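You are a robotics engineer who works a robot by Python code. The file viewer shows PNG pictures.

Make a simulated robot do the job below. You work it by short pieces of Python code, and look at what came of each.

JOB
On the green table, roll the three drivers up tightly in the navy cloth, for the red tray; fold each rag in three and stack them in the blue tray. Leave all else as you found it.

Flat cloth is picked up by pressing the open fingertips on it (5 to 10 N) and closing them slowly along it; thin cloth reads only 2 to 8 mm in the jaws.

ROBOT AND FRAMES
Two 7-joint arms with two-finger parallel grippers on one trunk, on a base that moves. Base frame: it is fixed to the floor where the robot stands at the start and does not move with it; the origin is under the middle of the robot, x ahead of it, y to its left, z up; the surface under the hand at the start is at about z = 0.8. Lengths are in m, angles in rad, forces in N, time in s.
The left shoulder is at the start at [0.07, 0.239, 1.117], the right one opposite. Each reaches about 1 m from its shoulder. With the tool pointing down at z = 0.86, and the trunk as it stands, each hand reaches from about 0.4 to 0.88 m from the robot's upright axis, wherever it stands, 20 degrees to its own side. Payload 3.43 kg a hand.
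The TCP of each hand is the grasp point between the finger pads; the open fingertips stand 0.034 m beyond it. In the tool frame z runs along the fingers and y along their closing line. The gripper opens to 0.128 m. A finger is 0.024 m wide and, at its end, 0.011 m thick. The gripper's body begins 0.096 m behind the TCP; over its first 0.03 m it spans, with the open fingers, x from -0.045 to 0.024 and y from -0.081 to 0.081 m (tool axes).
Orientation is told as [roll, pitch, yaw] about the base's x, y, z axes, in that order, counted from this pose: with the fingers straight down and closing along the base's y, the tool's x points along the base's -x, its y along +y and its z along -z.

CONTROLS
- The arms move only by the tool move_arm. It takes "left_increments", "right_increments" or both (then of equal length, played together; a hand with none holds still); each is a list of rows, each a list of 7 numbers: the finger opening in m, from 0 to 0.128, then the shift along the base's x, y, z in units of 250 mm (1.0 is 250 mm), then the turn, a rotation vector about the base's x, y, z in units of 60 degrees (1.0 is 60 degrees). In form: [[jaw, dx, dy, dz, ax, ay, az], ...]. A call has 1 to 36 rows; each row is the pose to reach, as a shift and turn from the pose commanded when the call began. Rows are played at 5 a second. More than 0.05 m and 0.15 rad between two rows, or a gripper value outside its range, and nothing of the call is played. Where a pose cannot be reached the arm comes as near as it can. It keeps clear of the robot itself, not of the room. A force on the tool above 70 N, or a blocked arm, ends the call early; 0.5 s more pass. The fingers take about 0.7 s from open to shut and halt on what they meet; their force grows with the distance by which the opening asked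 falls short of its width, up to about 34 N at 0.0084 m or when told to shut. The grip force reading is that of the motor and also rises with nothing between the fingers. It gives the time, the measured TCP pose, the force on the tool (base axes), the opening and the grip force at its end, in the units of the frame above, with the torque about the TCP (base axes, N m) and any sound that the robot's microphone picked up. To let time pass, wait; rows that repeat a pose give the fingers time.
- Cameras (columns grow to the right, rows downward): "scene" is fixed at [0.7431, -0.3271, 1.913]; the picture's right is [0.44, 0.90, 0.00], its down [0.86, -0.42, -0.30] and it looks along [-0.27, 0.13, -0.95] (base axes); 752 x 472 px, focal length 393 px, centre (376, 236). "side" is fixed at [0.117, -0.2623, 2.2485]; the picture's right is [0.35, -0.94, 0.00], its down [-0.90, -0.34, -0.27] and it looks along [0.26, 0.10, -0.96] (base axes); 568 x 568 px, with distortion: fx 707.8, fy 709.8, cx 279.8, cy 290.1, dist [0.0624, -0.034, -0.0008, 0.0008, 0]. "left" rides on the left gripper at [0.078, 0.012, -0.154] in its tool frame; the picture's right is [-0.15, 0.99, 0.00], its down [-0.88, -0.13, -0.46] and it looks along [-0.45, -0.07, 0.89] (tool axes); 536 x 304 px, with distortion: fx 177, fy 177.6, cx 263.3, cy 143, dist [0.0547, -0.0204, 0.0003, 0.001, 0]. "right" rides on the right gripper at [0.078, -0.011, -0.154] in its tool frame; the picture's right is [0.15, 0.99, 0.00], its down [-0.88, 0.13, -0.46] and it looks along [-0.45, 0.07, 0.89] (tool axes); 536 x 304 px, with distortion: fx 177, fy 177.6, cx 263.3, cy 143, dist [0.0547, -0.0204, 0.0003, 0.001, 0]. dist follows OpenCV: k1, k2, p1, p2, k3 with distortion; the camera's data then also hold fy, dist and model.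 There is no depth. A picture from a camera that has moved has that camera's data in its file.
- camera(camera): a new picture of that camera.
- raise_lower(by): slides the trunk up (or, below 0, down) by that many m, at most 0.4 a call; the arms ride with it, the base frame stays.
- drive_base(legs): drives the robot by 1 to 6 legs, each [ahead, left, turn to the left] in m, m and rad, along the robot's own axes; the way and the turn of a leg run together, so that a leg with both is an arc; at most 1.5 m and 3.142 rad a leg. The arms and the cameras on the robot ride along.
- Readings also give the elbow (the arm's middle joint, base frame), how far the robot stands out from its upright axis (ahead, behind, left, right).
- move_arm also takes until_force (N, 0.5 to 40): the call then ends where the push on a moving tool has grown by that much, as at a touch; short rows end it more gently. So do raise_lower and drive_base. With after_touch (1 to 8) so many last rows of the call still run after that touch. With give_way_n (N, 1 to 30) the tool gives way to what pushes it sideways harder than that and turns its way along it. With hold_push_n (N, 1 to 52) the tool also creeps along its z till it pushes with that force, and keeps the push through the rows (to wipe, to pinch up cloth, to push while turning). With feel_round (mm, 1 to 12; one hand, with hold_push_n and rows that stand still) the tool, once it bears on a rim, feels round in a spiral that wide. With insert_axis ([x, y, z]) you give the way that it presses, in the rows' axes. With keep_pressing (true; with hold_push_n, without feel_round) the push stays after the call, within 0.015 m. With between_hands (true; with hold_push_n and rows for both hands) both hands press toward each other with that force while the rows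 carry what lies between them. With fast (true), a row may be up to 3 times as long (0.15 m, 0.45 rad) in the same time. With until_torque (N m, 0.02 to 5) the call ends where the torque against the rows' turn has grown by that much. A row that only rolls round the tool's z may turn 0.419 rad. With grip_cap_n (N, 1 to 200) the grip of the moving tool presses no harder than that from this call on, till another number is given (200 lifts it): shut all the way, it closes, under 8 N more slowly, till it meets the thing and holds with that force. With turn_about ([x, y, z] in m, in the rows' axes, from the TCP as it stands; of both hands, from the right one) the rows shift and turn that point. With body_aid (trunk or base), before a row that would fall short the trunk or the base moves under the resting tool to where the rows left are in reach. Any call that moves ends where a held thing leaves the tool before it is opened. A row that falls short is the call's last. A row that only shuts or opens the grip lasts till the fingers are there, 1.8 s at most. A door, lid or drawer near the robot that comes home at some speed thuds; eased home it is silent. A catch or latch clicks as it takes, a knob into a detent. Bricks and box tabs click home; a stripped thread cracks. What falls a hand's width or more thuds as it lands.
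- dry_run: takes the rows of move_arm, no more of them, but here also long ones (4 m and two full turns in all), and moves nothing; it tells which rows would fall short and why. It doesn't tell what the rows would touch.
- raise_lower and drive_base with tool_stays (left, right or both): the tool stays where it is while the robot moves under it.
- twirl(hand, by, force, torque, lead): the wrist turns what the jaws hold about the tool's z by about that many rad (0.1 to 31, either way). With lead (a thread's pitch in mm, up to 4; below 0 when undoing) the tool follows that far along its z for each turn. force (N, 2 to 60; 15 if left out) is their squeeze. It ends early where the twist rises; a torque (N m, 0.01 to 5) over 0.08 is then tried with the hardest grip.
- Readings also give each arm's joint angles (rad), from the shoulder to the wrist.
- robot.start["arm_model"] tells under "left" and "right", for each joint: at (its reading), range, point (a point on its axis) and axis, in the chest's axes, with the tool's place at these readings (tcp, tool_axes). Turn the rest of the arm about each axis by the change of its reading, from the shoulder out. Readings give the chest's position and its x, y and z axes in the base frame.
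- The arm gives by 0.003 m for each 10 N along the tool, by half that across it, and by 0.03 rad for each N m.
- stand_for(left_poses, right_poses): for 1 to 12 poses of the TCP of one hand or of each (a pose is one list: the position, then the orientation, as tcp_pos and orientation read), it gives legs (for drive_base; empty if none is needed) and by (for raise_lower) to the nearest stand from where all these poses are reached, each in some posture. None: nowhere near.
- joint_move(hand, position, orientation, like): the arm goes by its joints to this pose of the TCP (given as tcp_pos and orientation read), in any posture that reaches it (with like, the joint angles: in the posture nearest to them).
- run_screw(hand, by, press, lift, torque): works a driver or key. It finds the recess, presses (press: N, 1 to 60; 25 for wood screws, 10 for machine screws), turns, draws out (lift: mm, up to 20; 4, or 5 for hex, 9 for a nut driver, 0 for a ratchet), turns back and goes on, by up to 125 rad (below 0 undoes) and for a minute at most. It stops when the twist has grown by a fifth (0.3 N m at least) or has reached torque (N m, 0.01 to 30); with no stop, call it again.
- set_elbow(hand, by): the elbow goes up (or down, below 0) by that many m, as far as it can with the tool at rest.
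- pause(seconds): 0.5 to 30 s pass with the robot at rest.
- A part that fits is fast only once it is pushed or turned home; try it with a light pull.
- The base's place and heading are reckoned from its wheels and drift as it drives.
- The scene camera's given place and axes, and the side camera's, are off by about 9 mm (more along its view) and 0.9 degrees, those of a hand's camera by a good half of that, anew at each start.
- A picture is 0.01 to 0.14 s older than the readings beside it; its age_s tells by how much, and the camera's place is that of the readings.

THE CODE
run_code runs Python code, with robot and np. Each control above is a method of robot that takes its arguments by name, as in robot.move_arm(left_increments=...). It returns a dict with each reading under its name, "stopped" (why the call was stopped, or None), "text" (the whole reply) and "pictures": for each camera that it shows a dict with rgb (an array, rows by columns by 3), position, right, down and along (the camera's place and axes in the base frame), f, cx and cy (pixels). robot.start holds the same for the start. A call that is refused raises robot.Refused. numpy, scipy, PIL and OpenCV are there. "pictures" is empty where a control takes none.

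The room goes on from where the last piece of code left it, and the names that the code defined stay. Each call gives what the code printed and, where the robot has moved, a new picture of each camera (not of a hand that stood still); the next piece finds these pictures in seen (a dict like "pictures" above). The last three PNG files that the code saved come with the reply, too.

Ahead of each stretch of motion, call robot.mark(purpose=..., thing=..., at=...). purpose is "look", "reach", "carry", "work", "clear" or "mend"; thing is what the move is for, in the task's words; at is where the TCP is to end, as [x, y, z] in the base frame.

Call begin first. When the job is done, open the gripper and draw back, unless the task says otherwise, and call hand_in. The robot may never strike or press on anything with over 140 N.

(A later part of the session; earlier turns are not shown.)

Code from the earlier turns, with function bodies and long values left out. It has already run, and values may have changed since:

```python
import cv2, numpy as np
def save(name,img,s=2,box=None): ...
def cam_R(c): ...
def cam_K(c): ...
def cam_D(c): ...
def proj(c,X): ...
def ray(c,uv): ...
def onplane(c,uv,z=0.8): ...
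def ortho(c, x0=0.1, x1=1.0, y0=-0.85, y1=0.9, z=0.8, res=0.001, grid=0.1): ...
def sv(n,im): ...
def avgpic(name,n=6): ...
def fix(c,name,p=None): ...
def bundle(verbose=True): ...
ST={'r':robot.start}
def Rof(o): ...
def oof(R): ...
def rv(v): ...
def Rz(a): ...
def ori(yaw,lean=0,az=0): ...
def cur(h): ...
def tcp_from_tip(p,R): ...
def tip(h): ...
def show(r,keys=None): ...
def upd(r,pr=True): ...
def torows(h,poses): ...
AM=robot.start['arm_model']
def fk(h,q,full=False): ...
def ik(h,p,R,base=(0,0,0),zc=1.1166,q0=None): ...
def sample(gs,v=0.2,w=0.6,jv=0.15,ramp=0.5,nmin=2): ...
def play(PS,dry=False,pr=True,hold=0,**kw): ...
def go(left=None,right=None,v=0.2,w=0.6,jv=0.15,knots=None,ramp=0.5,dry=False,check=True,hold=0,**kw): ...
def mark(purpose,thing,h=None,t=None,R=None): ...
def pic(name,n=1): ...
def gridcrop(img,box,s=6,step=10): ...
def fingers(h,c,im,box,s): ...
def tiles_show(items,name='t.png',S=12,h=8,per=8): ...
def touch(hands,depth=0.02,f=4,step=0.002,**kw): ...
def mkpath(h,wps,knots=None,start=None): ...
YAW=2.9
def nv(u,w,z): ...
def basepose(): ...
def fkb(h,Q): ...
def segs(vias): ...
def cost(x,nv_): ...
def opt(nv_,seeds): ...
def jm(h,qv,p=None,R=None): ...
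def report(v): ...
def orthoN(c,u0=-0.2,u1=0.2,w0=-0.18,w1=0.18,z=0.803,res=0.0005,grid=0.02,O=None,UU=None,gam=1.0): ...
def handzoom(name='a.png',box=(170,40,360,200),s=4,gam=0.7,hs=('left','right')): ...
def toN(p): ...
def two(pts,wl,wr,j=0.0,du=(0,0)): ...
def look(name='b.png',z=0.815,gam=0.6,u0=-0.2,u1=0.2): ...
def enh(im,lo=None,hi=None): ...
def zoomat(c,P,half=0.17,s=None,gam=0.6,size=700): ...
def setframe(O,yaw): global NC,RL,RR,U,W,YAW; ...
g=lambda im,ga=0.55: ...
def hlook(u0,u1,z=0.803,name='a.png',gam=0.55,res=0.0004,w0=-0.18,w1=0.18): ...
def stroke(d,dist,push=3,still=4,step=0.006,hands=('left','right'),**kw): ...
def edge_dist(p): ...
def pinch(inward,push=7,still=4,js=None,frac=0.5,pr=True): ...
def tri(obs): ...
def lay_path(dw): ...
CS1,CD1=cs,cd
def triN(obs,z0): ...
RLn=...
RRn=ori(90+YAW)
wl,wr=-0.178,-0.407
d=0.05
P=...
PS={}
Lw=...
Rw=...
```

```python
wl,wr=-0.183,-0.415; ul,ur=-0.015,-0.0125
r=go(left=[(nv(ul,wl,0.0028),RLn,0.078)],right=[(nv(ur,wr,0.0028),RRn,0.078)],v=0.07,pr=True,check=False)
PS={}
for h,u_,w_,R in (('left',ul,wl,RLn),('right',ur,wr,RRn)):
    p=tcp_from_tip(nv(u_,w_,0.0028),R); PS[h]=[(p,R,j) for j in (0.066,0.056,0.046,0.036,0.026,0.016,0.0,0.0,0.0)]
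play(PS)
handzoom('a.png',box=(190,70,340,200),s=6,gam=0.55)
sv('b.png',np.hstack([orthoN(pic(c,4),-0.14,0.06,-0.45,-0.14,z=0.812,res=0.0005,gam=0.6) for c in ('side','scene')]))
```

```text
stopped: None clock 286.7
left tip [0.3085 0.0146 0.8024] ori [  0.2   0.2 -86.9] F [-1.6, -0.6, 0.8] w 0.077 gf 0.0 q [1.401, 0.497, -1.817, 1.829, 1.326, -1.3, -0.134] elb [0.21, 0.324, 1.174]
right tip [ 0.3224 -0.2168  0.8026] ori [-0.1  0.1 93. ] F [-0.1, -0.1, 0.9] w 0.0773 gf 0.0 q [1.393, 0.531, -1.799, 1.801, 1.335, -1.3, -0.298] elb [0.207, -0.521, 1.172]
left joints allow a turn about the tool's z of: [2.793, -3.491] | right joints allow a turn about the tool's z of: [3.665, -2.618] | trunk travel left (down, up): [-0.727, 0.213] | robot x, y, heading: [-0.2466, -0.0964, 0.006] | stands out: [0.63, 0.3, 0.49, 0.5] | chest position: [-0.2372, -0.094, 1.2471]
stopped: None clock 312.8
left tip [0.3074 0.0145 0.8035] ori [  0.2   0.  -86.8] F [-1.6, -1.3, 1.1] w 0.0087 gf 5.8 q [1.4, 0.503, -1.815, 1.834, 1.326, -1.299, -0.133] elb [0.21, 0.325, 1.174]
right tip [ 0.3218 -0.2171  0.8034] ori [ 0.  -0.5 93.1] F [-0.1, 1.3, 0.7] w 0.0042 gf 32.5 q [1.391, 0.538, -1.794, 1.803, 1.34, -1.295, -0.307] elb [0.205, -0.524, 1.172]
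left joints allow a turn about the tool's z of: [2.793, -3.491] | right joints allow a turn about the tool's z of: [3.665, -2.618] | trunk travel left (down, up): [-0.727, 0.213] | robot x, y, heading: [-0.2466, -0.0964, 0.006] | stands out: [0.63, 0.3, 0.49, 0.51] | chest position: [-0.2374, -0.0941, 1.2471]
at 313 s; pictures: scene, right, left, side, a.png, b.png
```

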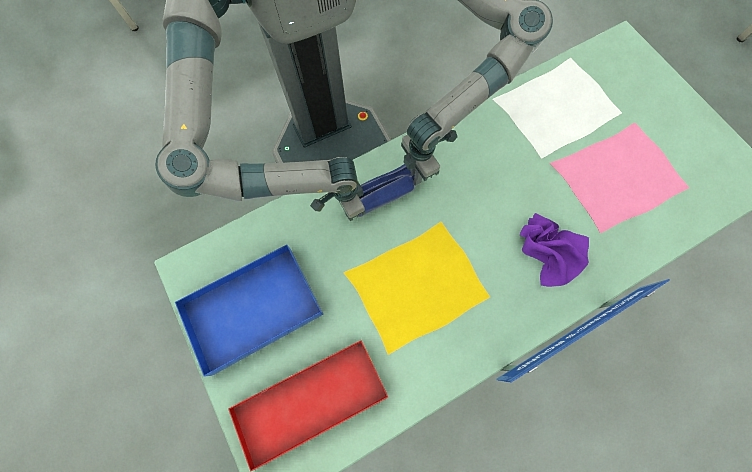

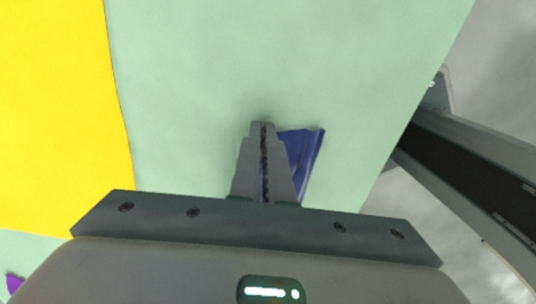

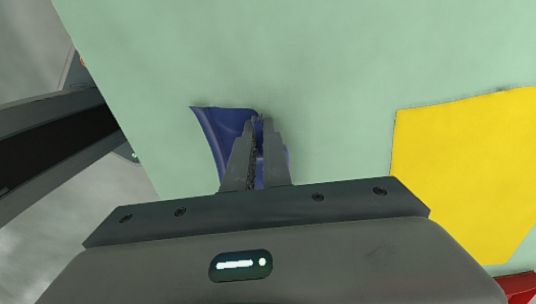

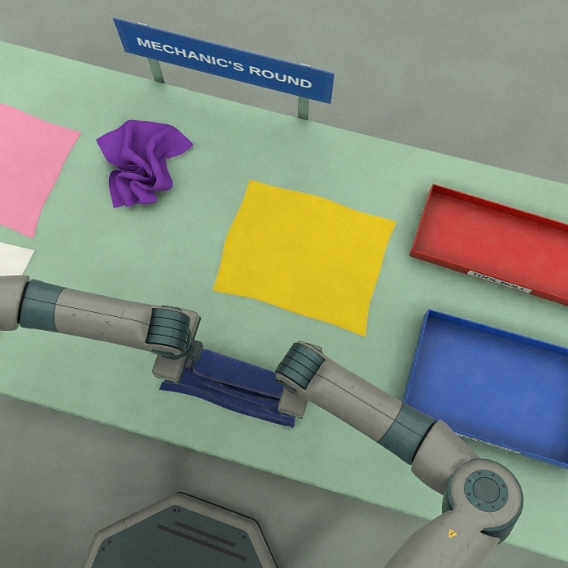

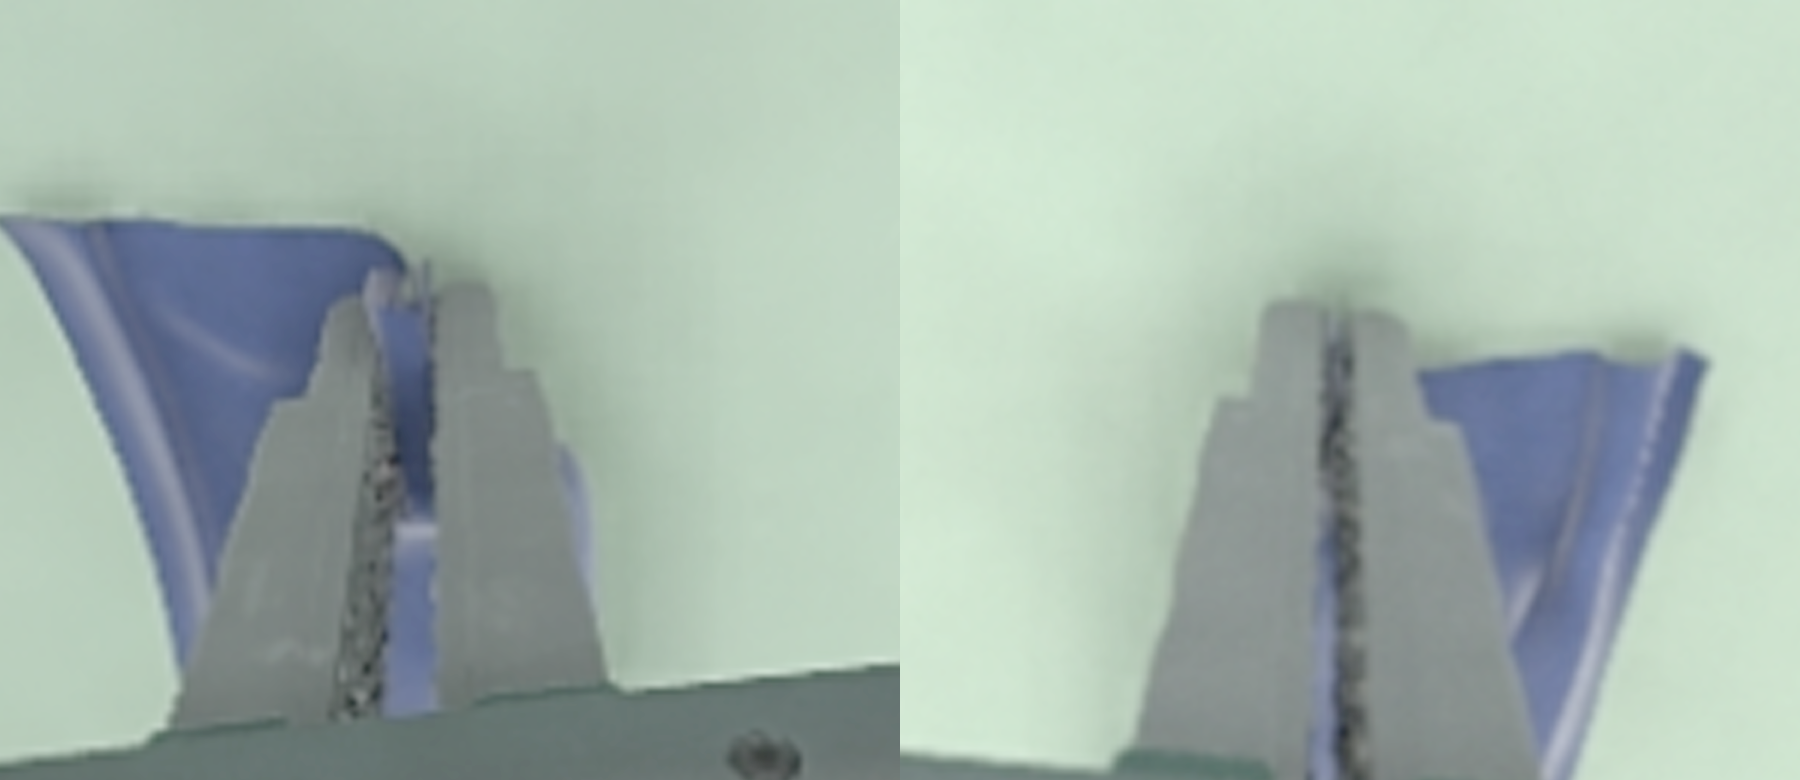

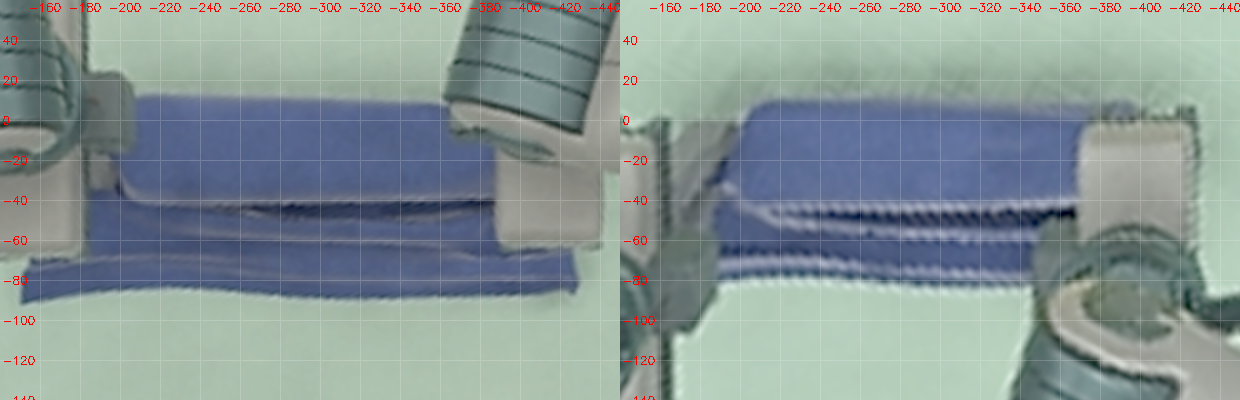

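```python
mark('carry','tool roll',t=nv(-0.0125,-0.413,0.025),R=RRn)
wl,wr=-0.185,-0.413
go(left=[(nv(ul,wl,0.027),RLn,0.0)],right=[(nv(ur,wr,0.027),RRn,0.0)],v=0.025,check=False,hold=2)
print(ST['r']['text'][:600])
handzoom('a.png',box=(190,70,340,200),s=6,gam=0.55)
sv('b.png',np.hstack([orthoN(pic(c,4),-0.14,0.06,-0.45,-0.14,z=0.83,res=0.0005,gam=0.6) for c in ('side','scene')]))
```

```text
stopped: None clock 314.9
left tip [0.308  0.0123 0.8262] ori [  0.1   0.  -87.3] F [-1.5, 0.2, -1.4] w 0.0087 gf 6.2 q [1.431, 0.504, -1.794, 1.857, 1.36, -1.328, -0.136] elb [0.211, 0.326, 1.186]
right tip [ 0.3222 -0.2156  0.8264] ori [-0.1  0.2 92.6] F [0.0, 0.3, -0.9] w 0.0039 gf 32.1 q [1.424, 0.536, -1.777, 1.826, 1.367, -1.335, -0.284] elb [0.208, -0.523, 1.185]
left joints allow a turn about the tool's z of: [2.793, -3.316] | right joints allow a turn about the tool's z of: [3.316, -2.618] | trunk travel left (down, up): [-0.727, 0.213] | robot x, y, heading: [-0.2466, -0.0964, 0.006] | stands out: [0.63, 0.3, 0.49, 0.5] | chest position: [-0.2371, -0.0941, 1.2471]
clock: 314.9
left_tcp_pos: [0.3079, 0.0123, 0.8602]
left_orientation: [0.002, 0.0, -1.524]
left_ft_force: [-1.5, 0.2, -1.4]
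left_mean force: [-1.41, 0.1, -1.42]
left_ft_torque: [0.04, -0.26, -0.02]
left_width: 0.0087
left_gripper_force: 6.2
left_joint angles: [1.431, 0.504, -1.794, 1.857, 1.36, -1.328, -0.136]
left_elbow: [0.211, 0.326, 1.186]
right_tcp_pos: [0.3221, -0.2155, 0.8604]
right_orientation: [-0.002, 0.004, 1.616]
right_ft_force: [0.0, 0.3, -0.9]
right_mean force: [-0.02, 0.19, -0.98]
right_ft_torque: [-0.11, 0.02, -0.02]
right_width: 0.0039
right_gripper_force: 32.1
right_joint ang
at 315 s; pictures: scene, right, left, side, a.png, b.png
```

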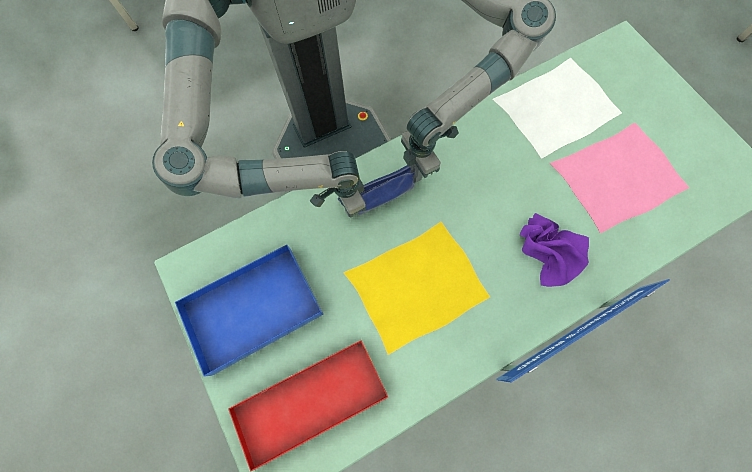

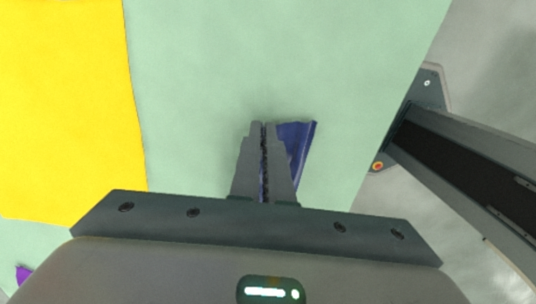

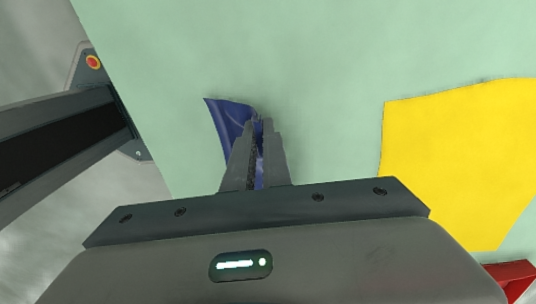

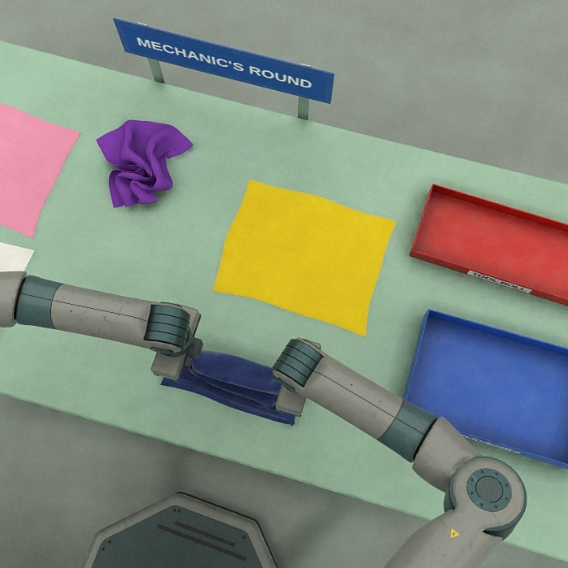

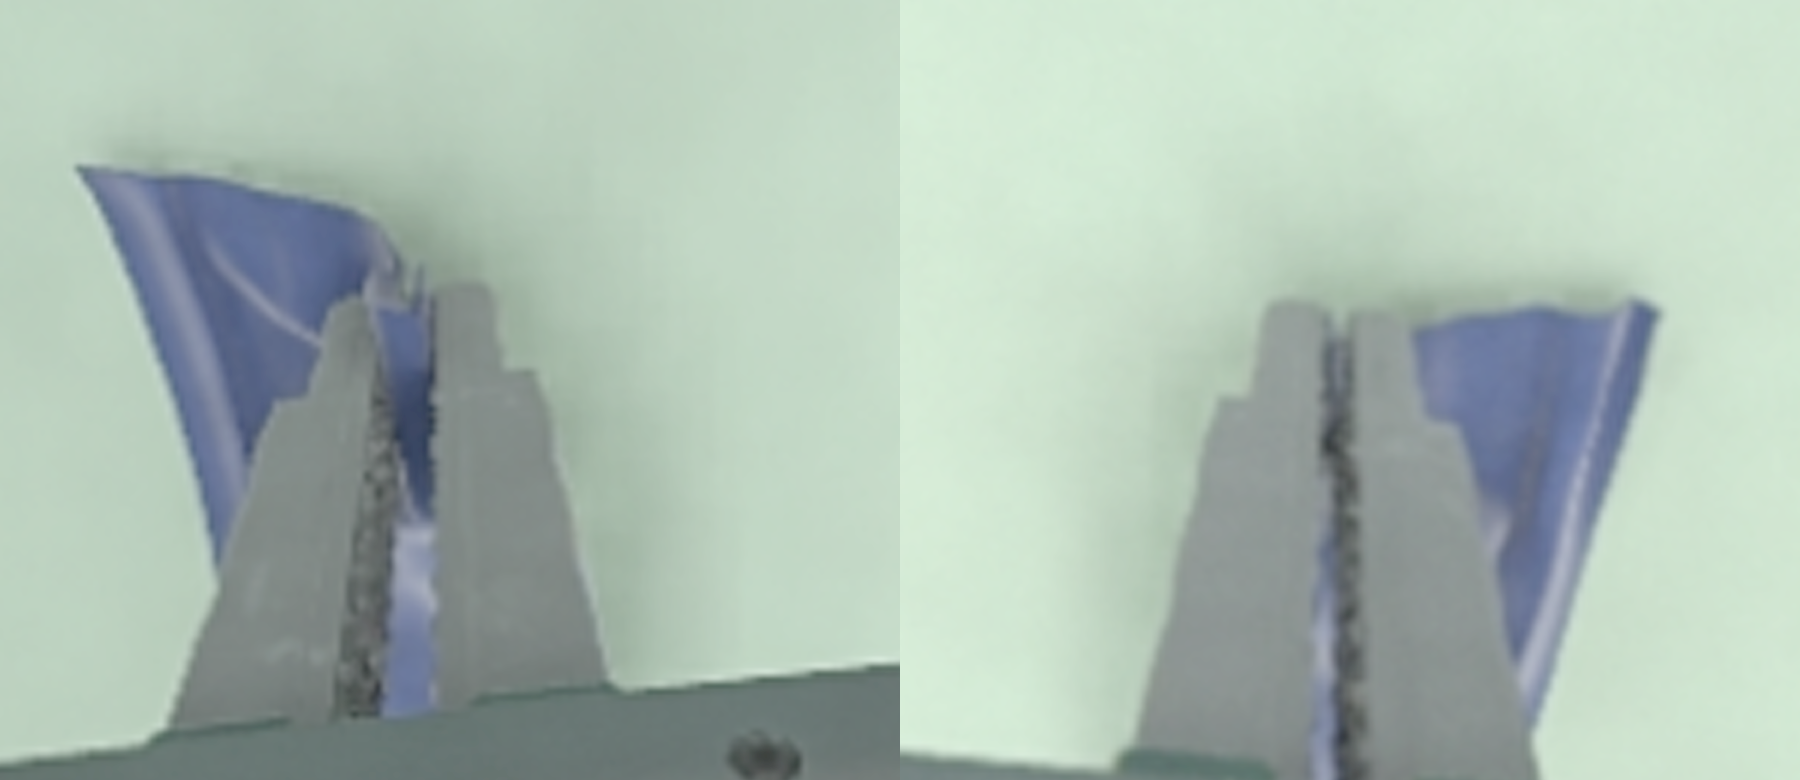

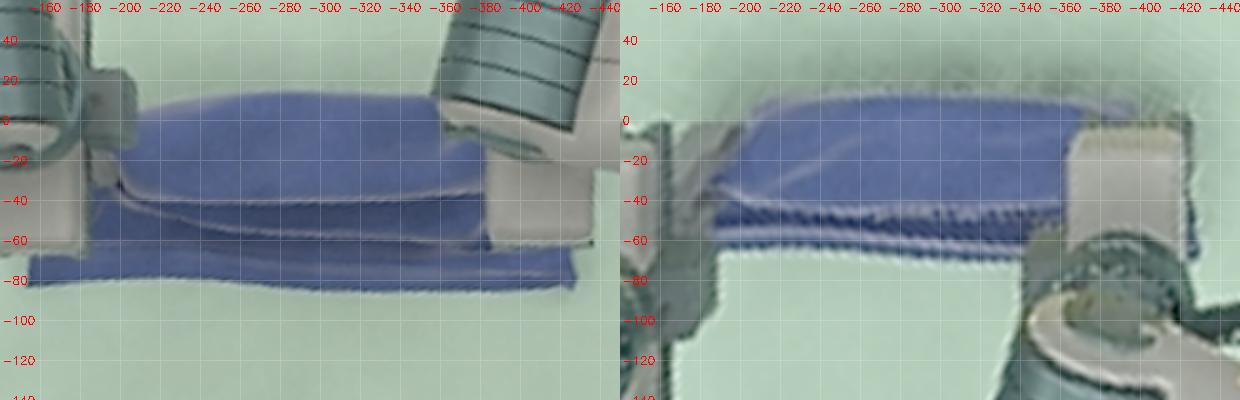

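```python
cs=pic('scene',6); cd=pic('side',6)
sv('a.png',np.hstack([ortho(c,0.28,0.88,-0.82,-0.28,0.84,0.0007,0.04) for c in (cs,cd)]))
for base in [(0.02,-0.44,0.0),(0.0,-0.44,0.0)]:
  for x,z in [(0.80,0.10),(0.79,0.05),(0.72,0.004)]:
    o=[]
    for h,y,yw in (('left',-0.414,-89),('right',-0.642,91)):
        R=ori(yw); q,ep,er=ik(h,tcp_from_tip(np.array([x,y,0.8+z]),R),R,base,1.2465,ST['r'][h+'_joint angles'] if h+'_joint angles' in ST['r'] else None); o.append((np.round(q,2).tolist(),round(ep,4)))
    print(base,x,z,o)
print(ST['r'].keys())
```

```text
(0.02, -0.44, 0.0) 0.8 0.1 [([1.48, 0.01, -1.63, 0.68, 1.56, -1.46, -0.88], np.float64(0.0)), ([1.49, 0.36, -1.64, 0.94, 1.57, -1.45, -1.01], np.float64(0.0))]
(0.02, -0.44, 0.0) 0.79 0.05 [([1.41, 0.02, -1.66, 0.71, 1.54, -1.4, -0.85], np.float64(0.0)), ([1.42, 0.37, -1.66, 0.96, 1.54, -1.38, -0.99], np.float64(0.0))]
(0.02, -0.44, 0.0) 0.72 0.004 [([1.37, 0.16, -1.72, 1.11, 1.48, -1.32, -0.58], np.float64(0.0)), ([1.38, 0.5, -1.73, 1.29, 1.48, -1.29, -0.77], np.float64(0.0))]
(0.0, -0.44, 0.0) 0.8 0.1 [([1.47, -0.1, -1.61, 0.41, 1.56, -1.47, -1.04], np.float64(0.0)), ([1.48, 0.29, -1.63, 0.78, 1.57, -1.45, -1.1], np.float64(0.0))]
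(0.0, -0.44, 0.0) 0.79 0.05 [([1.41, -0.08, -1.64, 0.47, 1.54, -1.4, -1.0], np.float64(0.0)), ([1.42, 0.3, -1.65, 0.81, 1.55, -1.39, -1.08], np.float64(0.0))]
(0.0, -0.44, 0.0) 0.72 0.004 [([1.37, 0.12, -1.71, 1.0, 1.49, -1.33, -0.65], np.float64(0.0)), ([1.38, 0.46, -1.71, 1.19, 1.49, -1.3, -0.83], np.float64(0.0))]
dict_keys(['stopped', 'text', 'clock', 'left_tcp_pos', 'left_orientation', 'left_ft_force', 'left_ft_torque', 'left_width', 'left_gripper_force', 'left_joint angles', 'left_elbow', 'right_tcp_pos', 'right_orientation', 'right_ft_force', 'right_ft_torque', 'right_width', 'right_gripper_force', 'right_joint angles', 'right_elbow', 'trunk travel left (down, up)', 'robot x, y, heading', 'stands out', 'chest position', 'chest axes', 'pictures', 'arm_model', "left joints allow a turn about the tool's z of", "right joints allow a turn about the tool's z of", 'stopped in row 8 (left hand)', 'left_mean force', 'right_mean force', 'stopped in row 6 (right hand)'])
at 315 s; pictures: a.png
```

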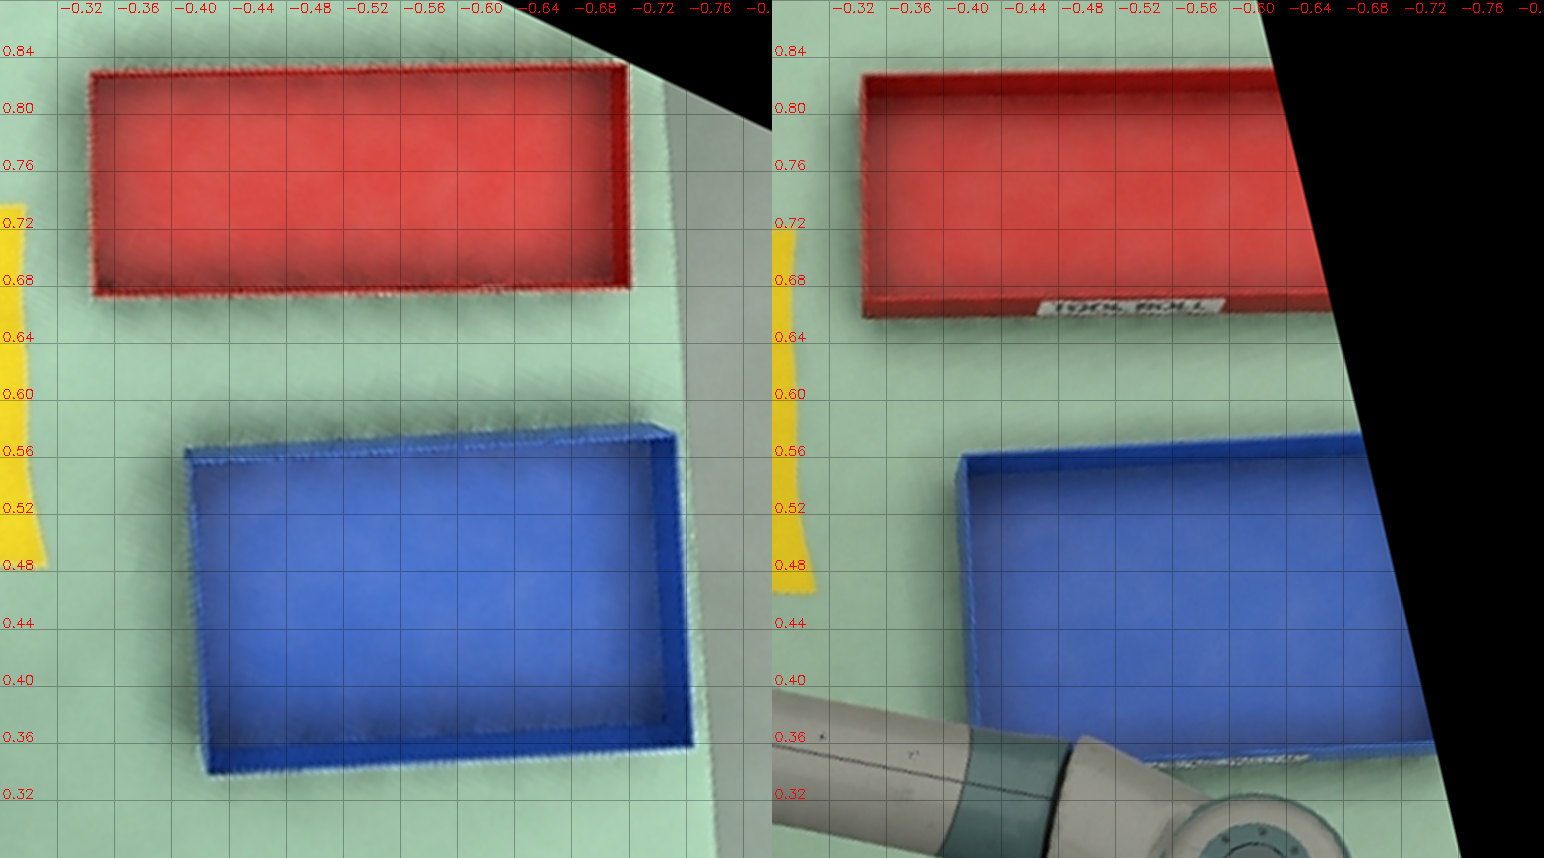

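```python
mark('carry','tool roll',t=np.array([0.724,-0.645,0.806]),R=RRn)
go(left=[(nv(ul,wl,0.14),RLn,0.0)],right=[(nv(ur,wr,0.14),RRn,0.0)],v=0.08,check=False)
r=ST['r']
assert r['left_width']>0.002 and r['right_width']>0.002 and not r['stopped']
r=robot.drive_base(legs=[[0.2745,-0.35,0]]); upd(r)
```

```text
stopped: None clock 317.4
left tip [0.3084 0.0125 0.9395] ori [ -0.6  -0.2 -87.3] F [-1.5, 0.0, -0.9] w 0.0087 gf 5.3 q [1.593, 0.531, -1.695, 1.918, 1.557, -1.456, -0.141] elb [0.212, 0.336, 1.251]
right tip [ 0.3222 -0.2147  0.9399] ori [ 0.   0.2 93. ] F [0.4, 0.0, -1.1] w 0.0039 gf 31.7 q [1.595, 0.56, -1.698, 1.899, 1.548, -1.459, -0.281] elb [0.209, -0.532, 1.252]
left joints allow a turn about the tool's z of: [2.793, -3.142] | right joints allow a turn about the tool's z of: [3.316, -2.618] | trunk travel left (down, up): [-0.727, 0.213] | robot x, y, heading: [-0.2466, -0.0964, 0.006] | stands out: [0.63, 0.3, 0.5, 0.51] | chest position: [-0.237, -0.094, 1.2462]
stopped: None clock 346.9
left tip [ 0.5878 -0.3342  0.9396] ori [ -0.6  -0.1 -87. ] F [-1.0, 0.8, -1.5] w 0.0087 gf 5.4 q [1.593, 0.531, -1.695, 1.92, 1.555, -1.457, -0.14] elb [0.489, -0.011, 1.251]
right tip [ 0.6029 -0.5613  0.9399] ori [ 0.   0.2 93.5] F [-0.4, 0.3, -0.6] w 0.0039 gf 31.7 q [1.595, 0.56, -1.698, 1.899, 1.548, -1.459, -0.281] elb [0.492, -0.879, 1.252]
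trunk travel left (down, up): [-0.727, 0.213] | robot x, y, heading: [0.0369, -0.4442, 0.011] | stands out: [0.63, 0.3, 0.5, 0.51] | chest position: [0.0432, -0.4446, 1.2462]
at 347 s; pictures: scene, right, left, side
```

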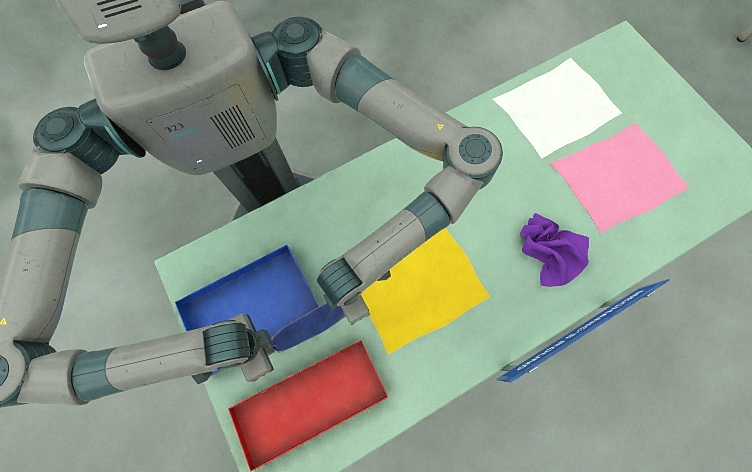

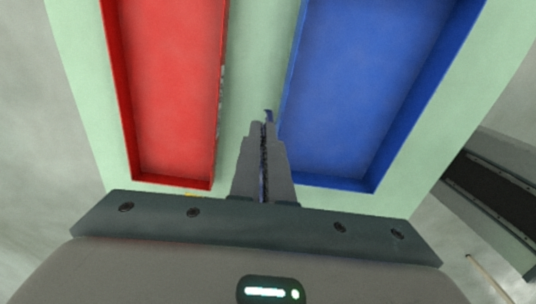

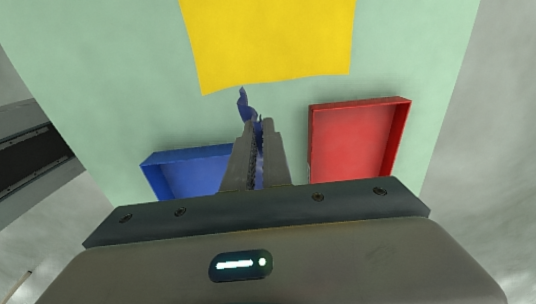

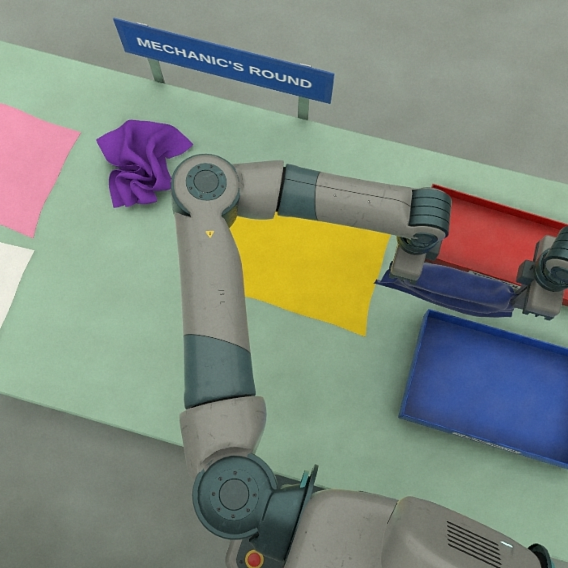

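```python
cl=pic('left',4); cr=pic('right',4); cs=pic('scene',4); cd=pic('side',4)
sv('a.png',np.hstack([ortho(c,0.52,0.88,-0.76,-0.28,0.839,0.0007,0.02) for c in (cl,cr)]))
A=gridcrop(g(cd['rgb']),(360,240,560,340),5); B=gridcrop(g(cs['rgb']),(230,270,390,370),5)
sv('b.png',np.hstack([A,B]))
sv('c.png',np.hstack([gridcrop(g(cl['rgb']),(220,75,300,155),8),gridcrop(g(cr['rgb']),(220,75,300,155),8)]))
```

```text
at 347 s; pictures: a.png, b.png, c.png
```

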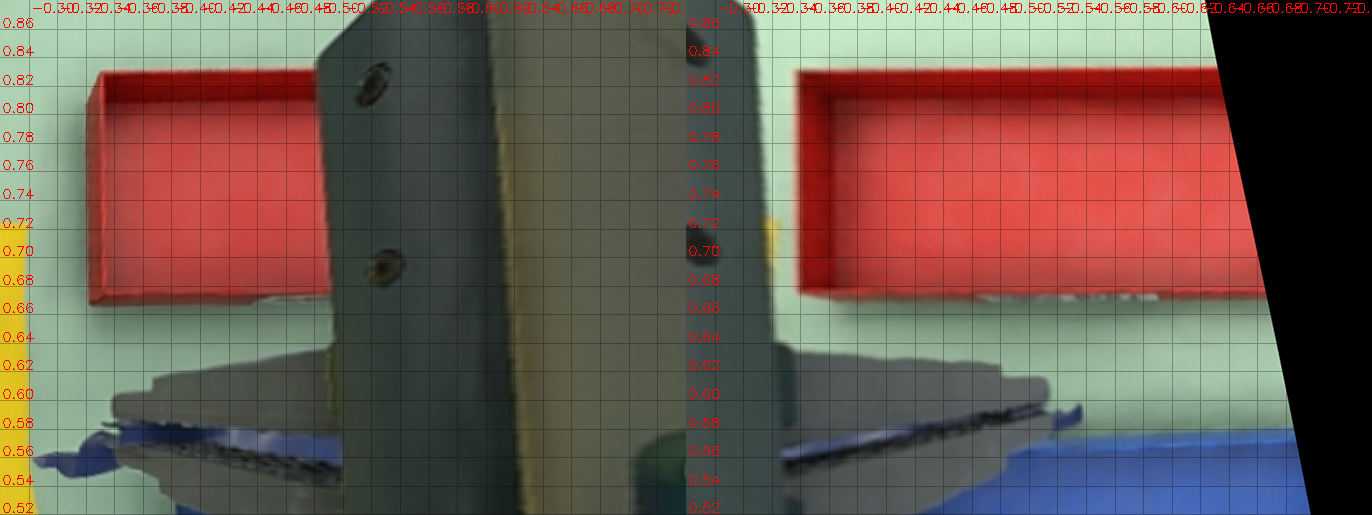

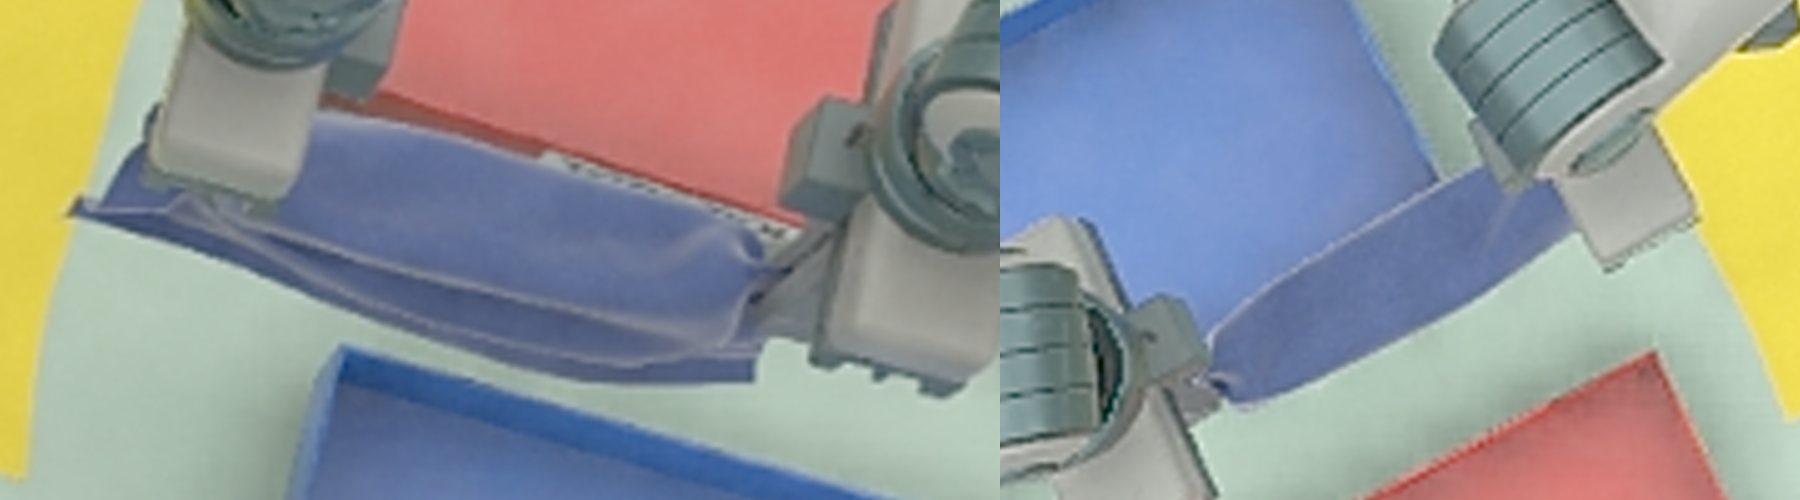

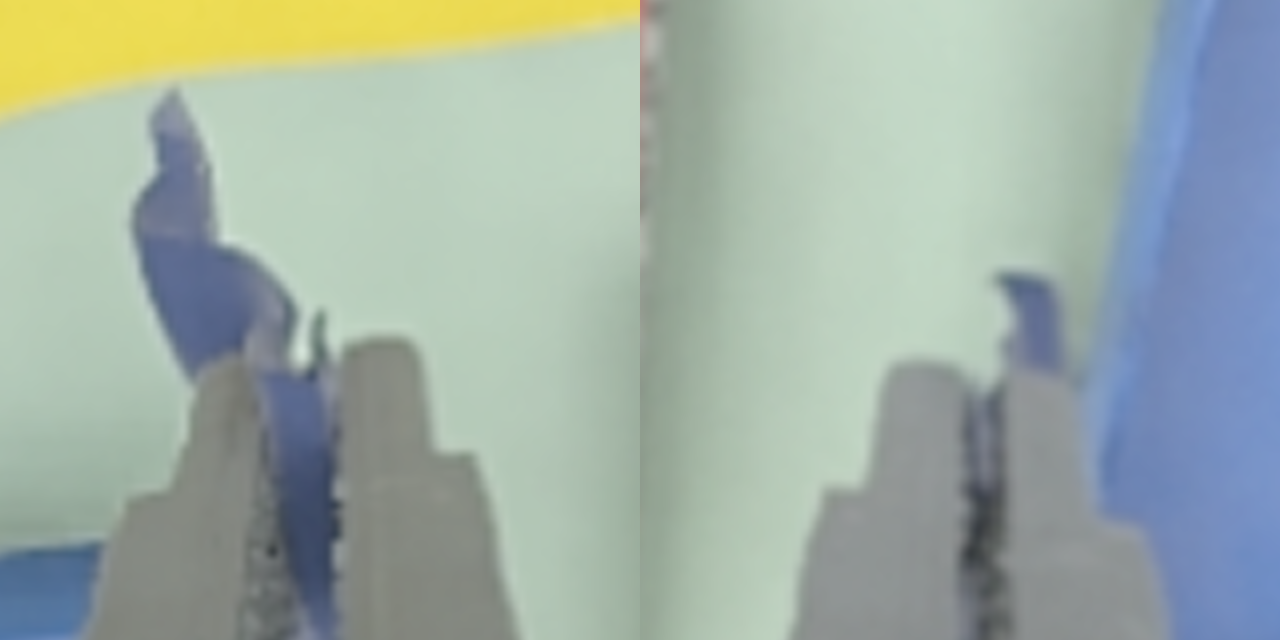

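```python
yl,yr=-0.411,-0.639; RLt=ori(-90+0.9); RRt=ori(90+0.9)
def tr2(P,j=0.0): return dict(left=[(np.array([x-0.0018,yl,z]),RLt,j) for x,z in P],right=[(np.array([x+0.0018,yr,z]),RRt,j) for x,z in P])
print(np.linalg.norm(tip('left')-tip('right')))
A=tr2([(0.775,0.925),(0.80,0.892)])
go(**A,v=0.13)
go(**tr2([(0.792,0.872),(0.768,0.847),(0.738,0.826),(0.719,0.812)]),v=0.06,hold=2)
print(ST['r']['left_mean force'],ST['r']['right_mean force'])
cl=pic('left',4); cr=pic('right',4); cs=pic('scene',4); cd=pic('side',4)
sv('a.png',np.hstack([ortho(c,0.65,0.85,-0.72,-0.33,0.812,0.0005,0.02) for c in (cl,cr)]))
sv('b.png',np.hstack([ortho(c,0.65,0.85,-0.72,-0.33,0.812,0.0005,0.02) for c in (cs,cd)]))
```

```text
0.22764820197146443
dry 12 every row is in reach
stopped: None clock 350.8
left tip [ 0.7979 -0.4095  0.8916] ori [  0.3  -0.1 -89.1] F [-1.0, -0.9, -0.8] w 0.0087 gf 5.3 q [1.487, 0.089, -1.658, 0.888, 1.56, -1.436, -0.761] elb [0.532, -0.193, 1.209]
right tip [ 0.8011 -0.638   0.8921] ori [-0.1 -0.1 91.1] F [-0.3, 0.2, -0.7] w 0.0039 gf 32.4 q [1.508, 0.415, -1.688, 1.084, 1.583, -1.41, -0.909] elb [0.515, -0.822, 1.218]
left joints allow a turn about the tool's z of: [2.094, -3.665] | right joints allow a turn about the tool's z of: [3.84, -1.92] | trunk travel left (down, up): [-0.727, 0.213] | robot x, y, heading: [0.0368, -0.4441, 0.011] | stands out: [0.83, 0.3, 0.32, 0.46] | chest position: [0.0441, -0.4445, 1.247]
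dry 13 every row is in reach
stopped: None clock 353.9
left tip [ 0.7165 -0.4116  0.8129] ori [ -0.2   0.1 -89.1] F [-0.8, 0.2, 1.4] w 0.0087 gf 5.6 q [1.401, 0.206, -1.737, 1.246, 1.473, -1.332, -0.497] elb [0.523, -0.144, 1.17]
right tip [ 0.7212 -0.6388  0.8127] ori [ 0.  -0.2 90.6] F [0.9, 0.4, 1.5] w 0.0039 gf 32.1 q [1.414, 0.541, -1.747, 1.408, 1.471, -1.292, -0.679] elb [0.489, -0.872, 1.181]
left joints allow a turn about the tool's z of: [2.443, -3.491] | right joints allow a turn about the tool's z of: [3.665, -2.269] | trunk travel left (down, up): [-0.727, 0.213] | robot x, y, heading: [0.0368, -0.4441, 0.011] | stands out: [0.75, 0.3, 0.37, 0.51] | chest position: [0.0434, -0.4446, 1.2461]
[-0.75, 0.03, 1.0] [0.76, 0.18, 1.42]
at 354 s; pictures: scene, right, left, side, a.png, b.png
```

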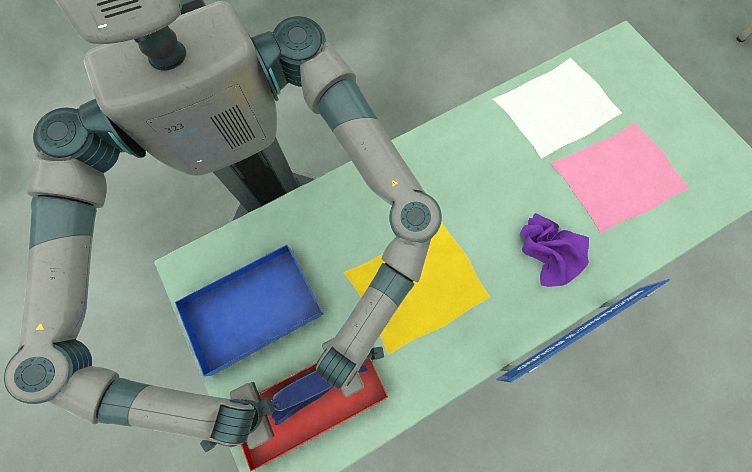

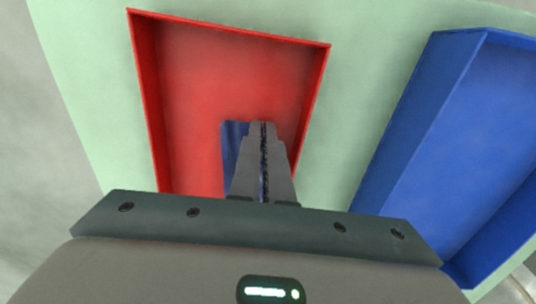

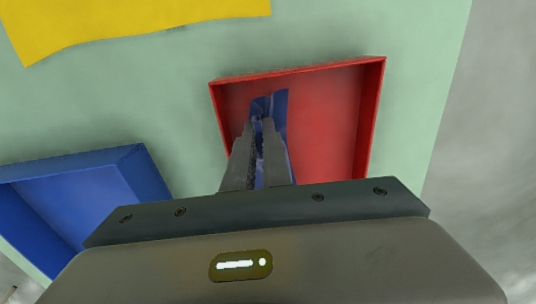

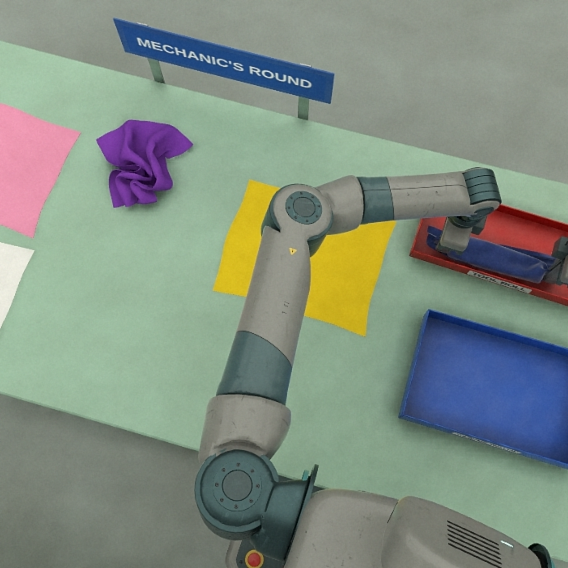

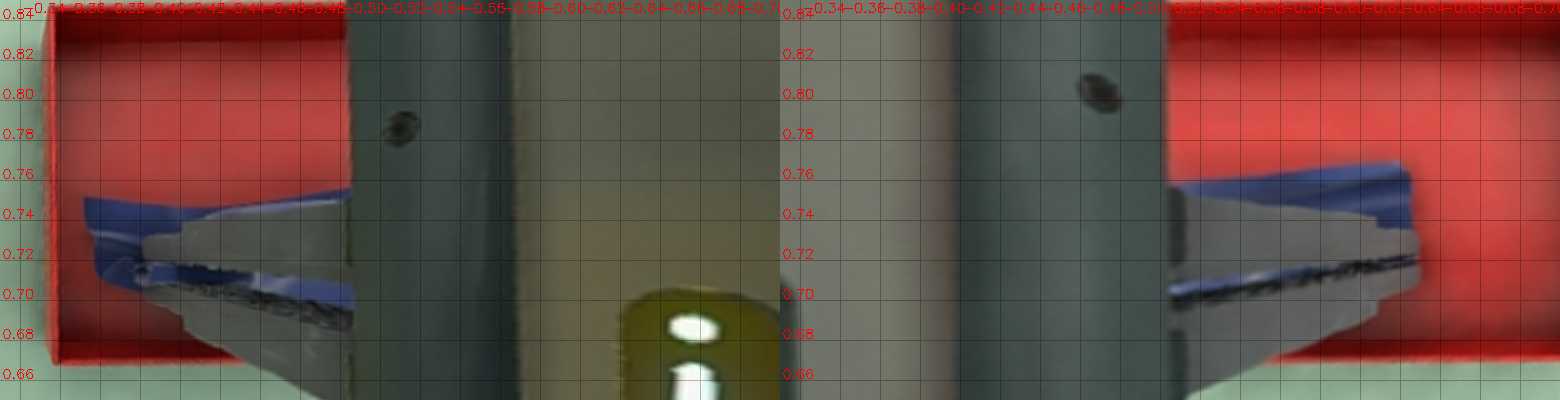

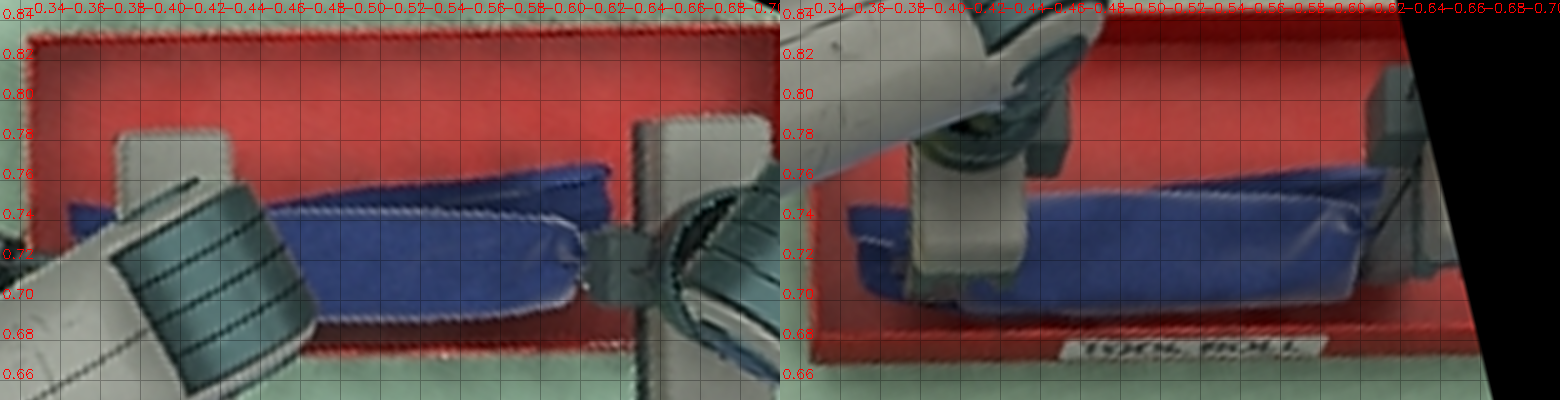

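```python
def outline(c,x0,x1,y0,y1,seed,res=0.001,z=0.8015):
    xs=np.arange(x0,x1,res); ys=np.arange(y0,y1,res); A,B=np.meshgrid(xs,ys,indexing='ij')
    uv=proj(c,np.dstack([A,B,np.full_like(A,z)])).astype(np.float32); im=cv2.remap(c['rgb'],uv[...,0],uv[...,1],cv2.INTER_LINEAR).astype(float)
    i,j=int((seed[0]-x0)/res),int((seed[1]-y0)/res); col=im[i-10:i+10,j-10:j+10].mean((0,1))
    bg=np.median(np.r_[im[:6].reshape(-1,3),im[-6:].reshape(-1,3),im[:,:6].reshape(-1,3),im[:,-6:].reshape(-1,3)],0)
    d=col-bg; t=((im-bg)@d)/(d@d); m=(t>0.5).astype(np.uint8)
    m=cv2.morphologyEx(m,cv2.MORPH_OPEN,np.ones((3,3),np.uint8)); n,lab=cv2.connectedComponents(m); m=(lab==lab[i,j])
    P=np.c_[A[m],B[m]]; return P,m
def rectfit(P):
    c=P.mean(0); best=None
    for a in np.radians(np.arange(-12,12,0.1)):
        e=np.array([np.cos(a),np.sin(a)]); f=np.array([-e[1],e[0]]); p=(P-c)@e; q=(P-c)@f
        s=(p**4).mean()+(q**4).mean()
        s=(np.percentile(p,99)-np.percentile(p,1))*(np.percentile(q,99)-np.percentile(q,1))
        if best is None or s<best[0]: best=(s,np.degrees(a),p.std()*12**.5,q.std()*12**.5)
    return np.round(c,4),np.round(best[1:],4)
RAG={}
for nm,box,seed in [('yellow',(0.43,0.77,-0.335,0.06),(0.6,-0.14)),('white',(0.11,0.43,0.36,0.78),(0.27,0.56)),('pink',(0.415,0.74,0.40,0.80),(0.57,0.6))]:
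    for cn,c in (('scene',CS1),('side',CD1)):
        if cn=='side' and nm!='yellow': continue
        P,m=outline(c,*box,seed); RAG[nm,cn]=P; print(nm,cn,rectfit(P),len(P))
sv('a.png',ortho(CS1,0.08,0.86,-0.36,0.84,0.8015,0.0009,0.05))
print(AM['left']['range'],AM['right']['range'])
```

```text
yellow scene (array([ 0.6015, -0.1338]), array([2.2   , 0.2586, 0.3286])) 84949
yellow side (array([ 0.602 , -0.1338]), array([2.3   , 0.2598, 0.3295])) 85548
white scene (array([0.2711, 0.5666]), array([4.3   , 0.2601, 0.3305])) 85883
pink scene (array([0.5704, 0.5975]), array([-0.    ,  0.2603,  0.3306])) 86033
[[-1.15192, 2.96706], [-0.40143, 2.56563], [-2.56563, 2.56563], [0.03491, 2.51327], [-2.86234, 2.86234], [-2.00713, 2.00713], [-3.00197, 3.00197]] [[-1.15192, 2.96706], [-0.40143, 2.56563], [-2.56563, 2.56563], [0.03491, 2.51327], [-2.86234, 2.86234], [-2.00713, 2.00713], [-3.00197, 3.00197]]
at 354 s; pictures: a.png
```

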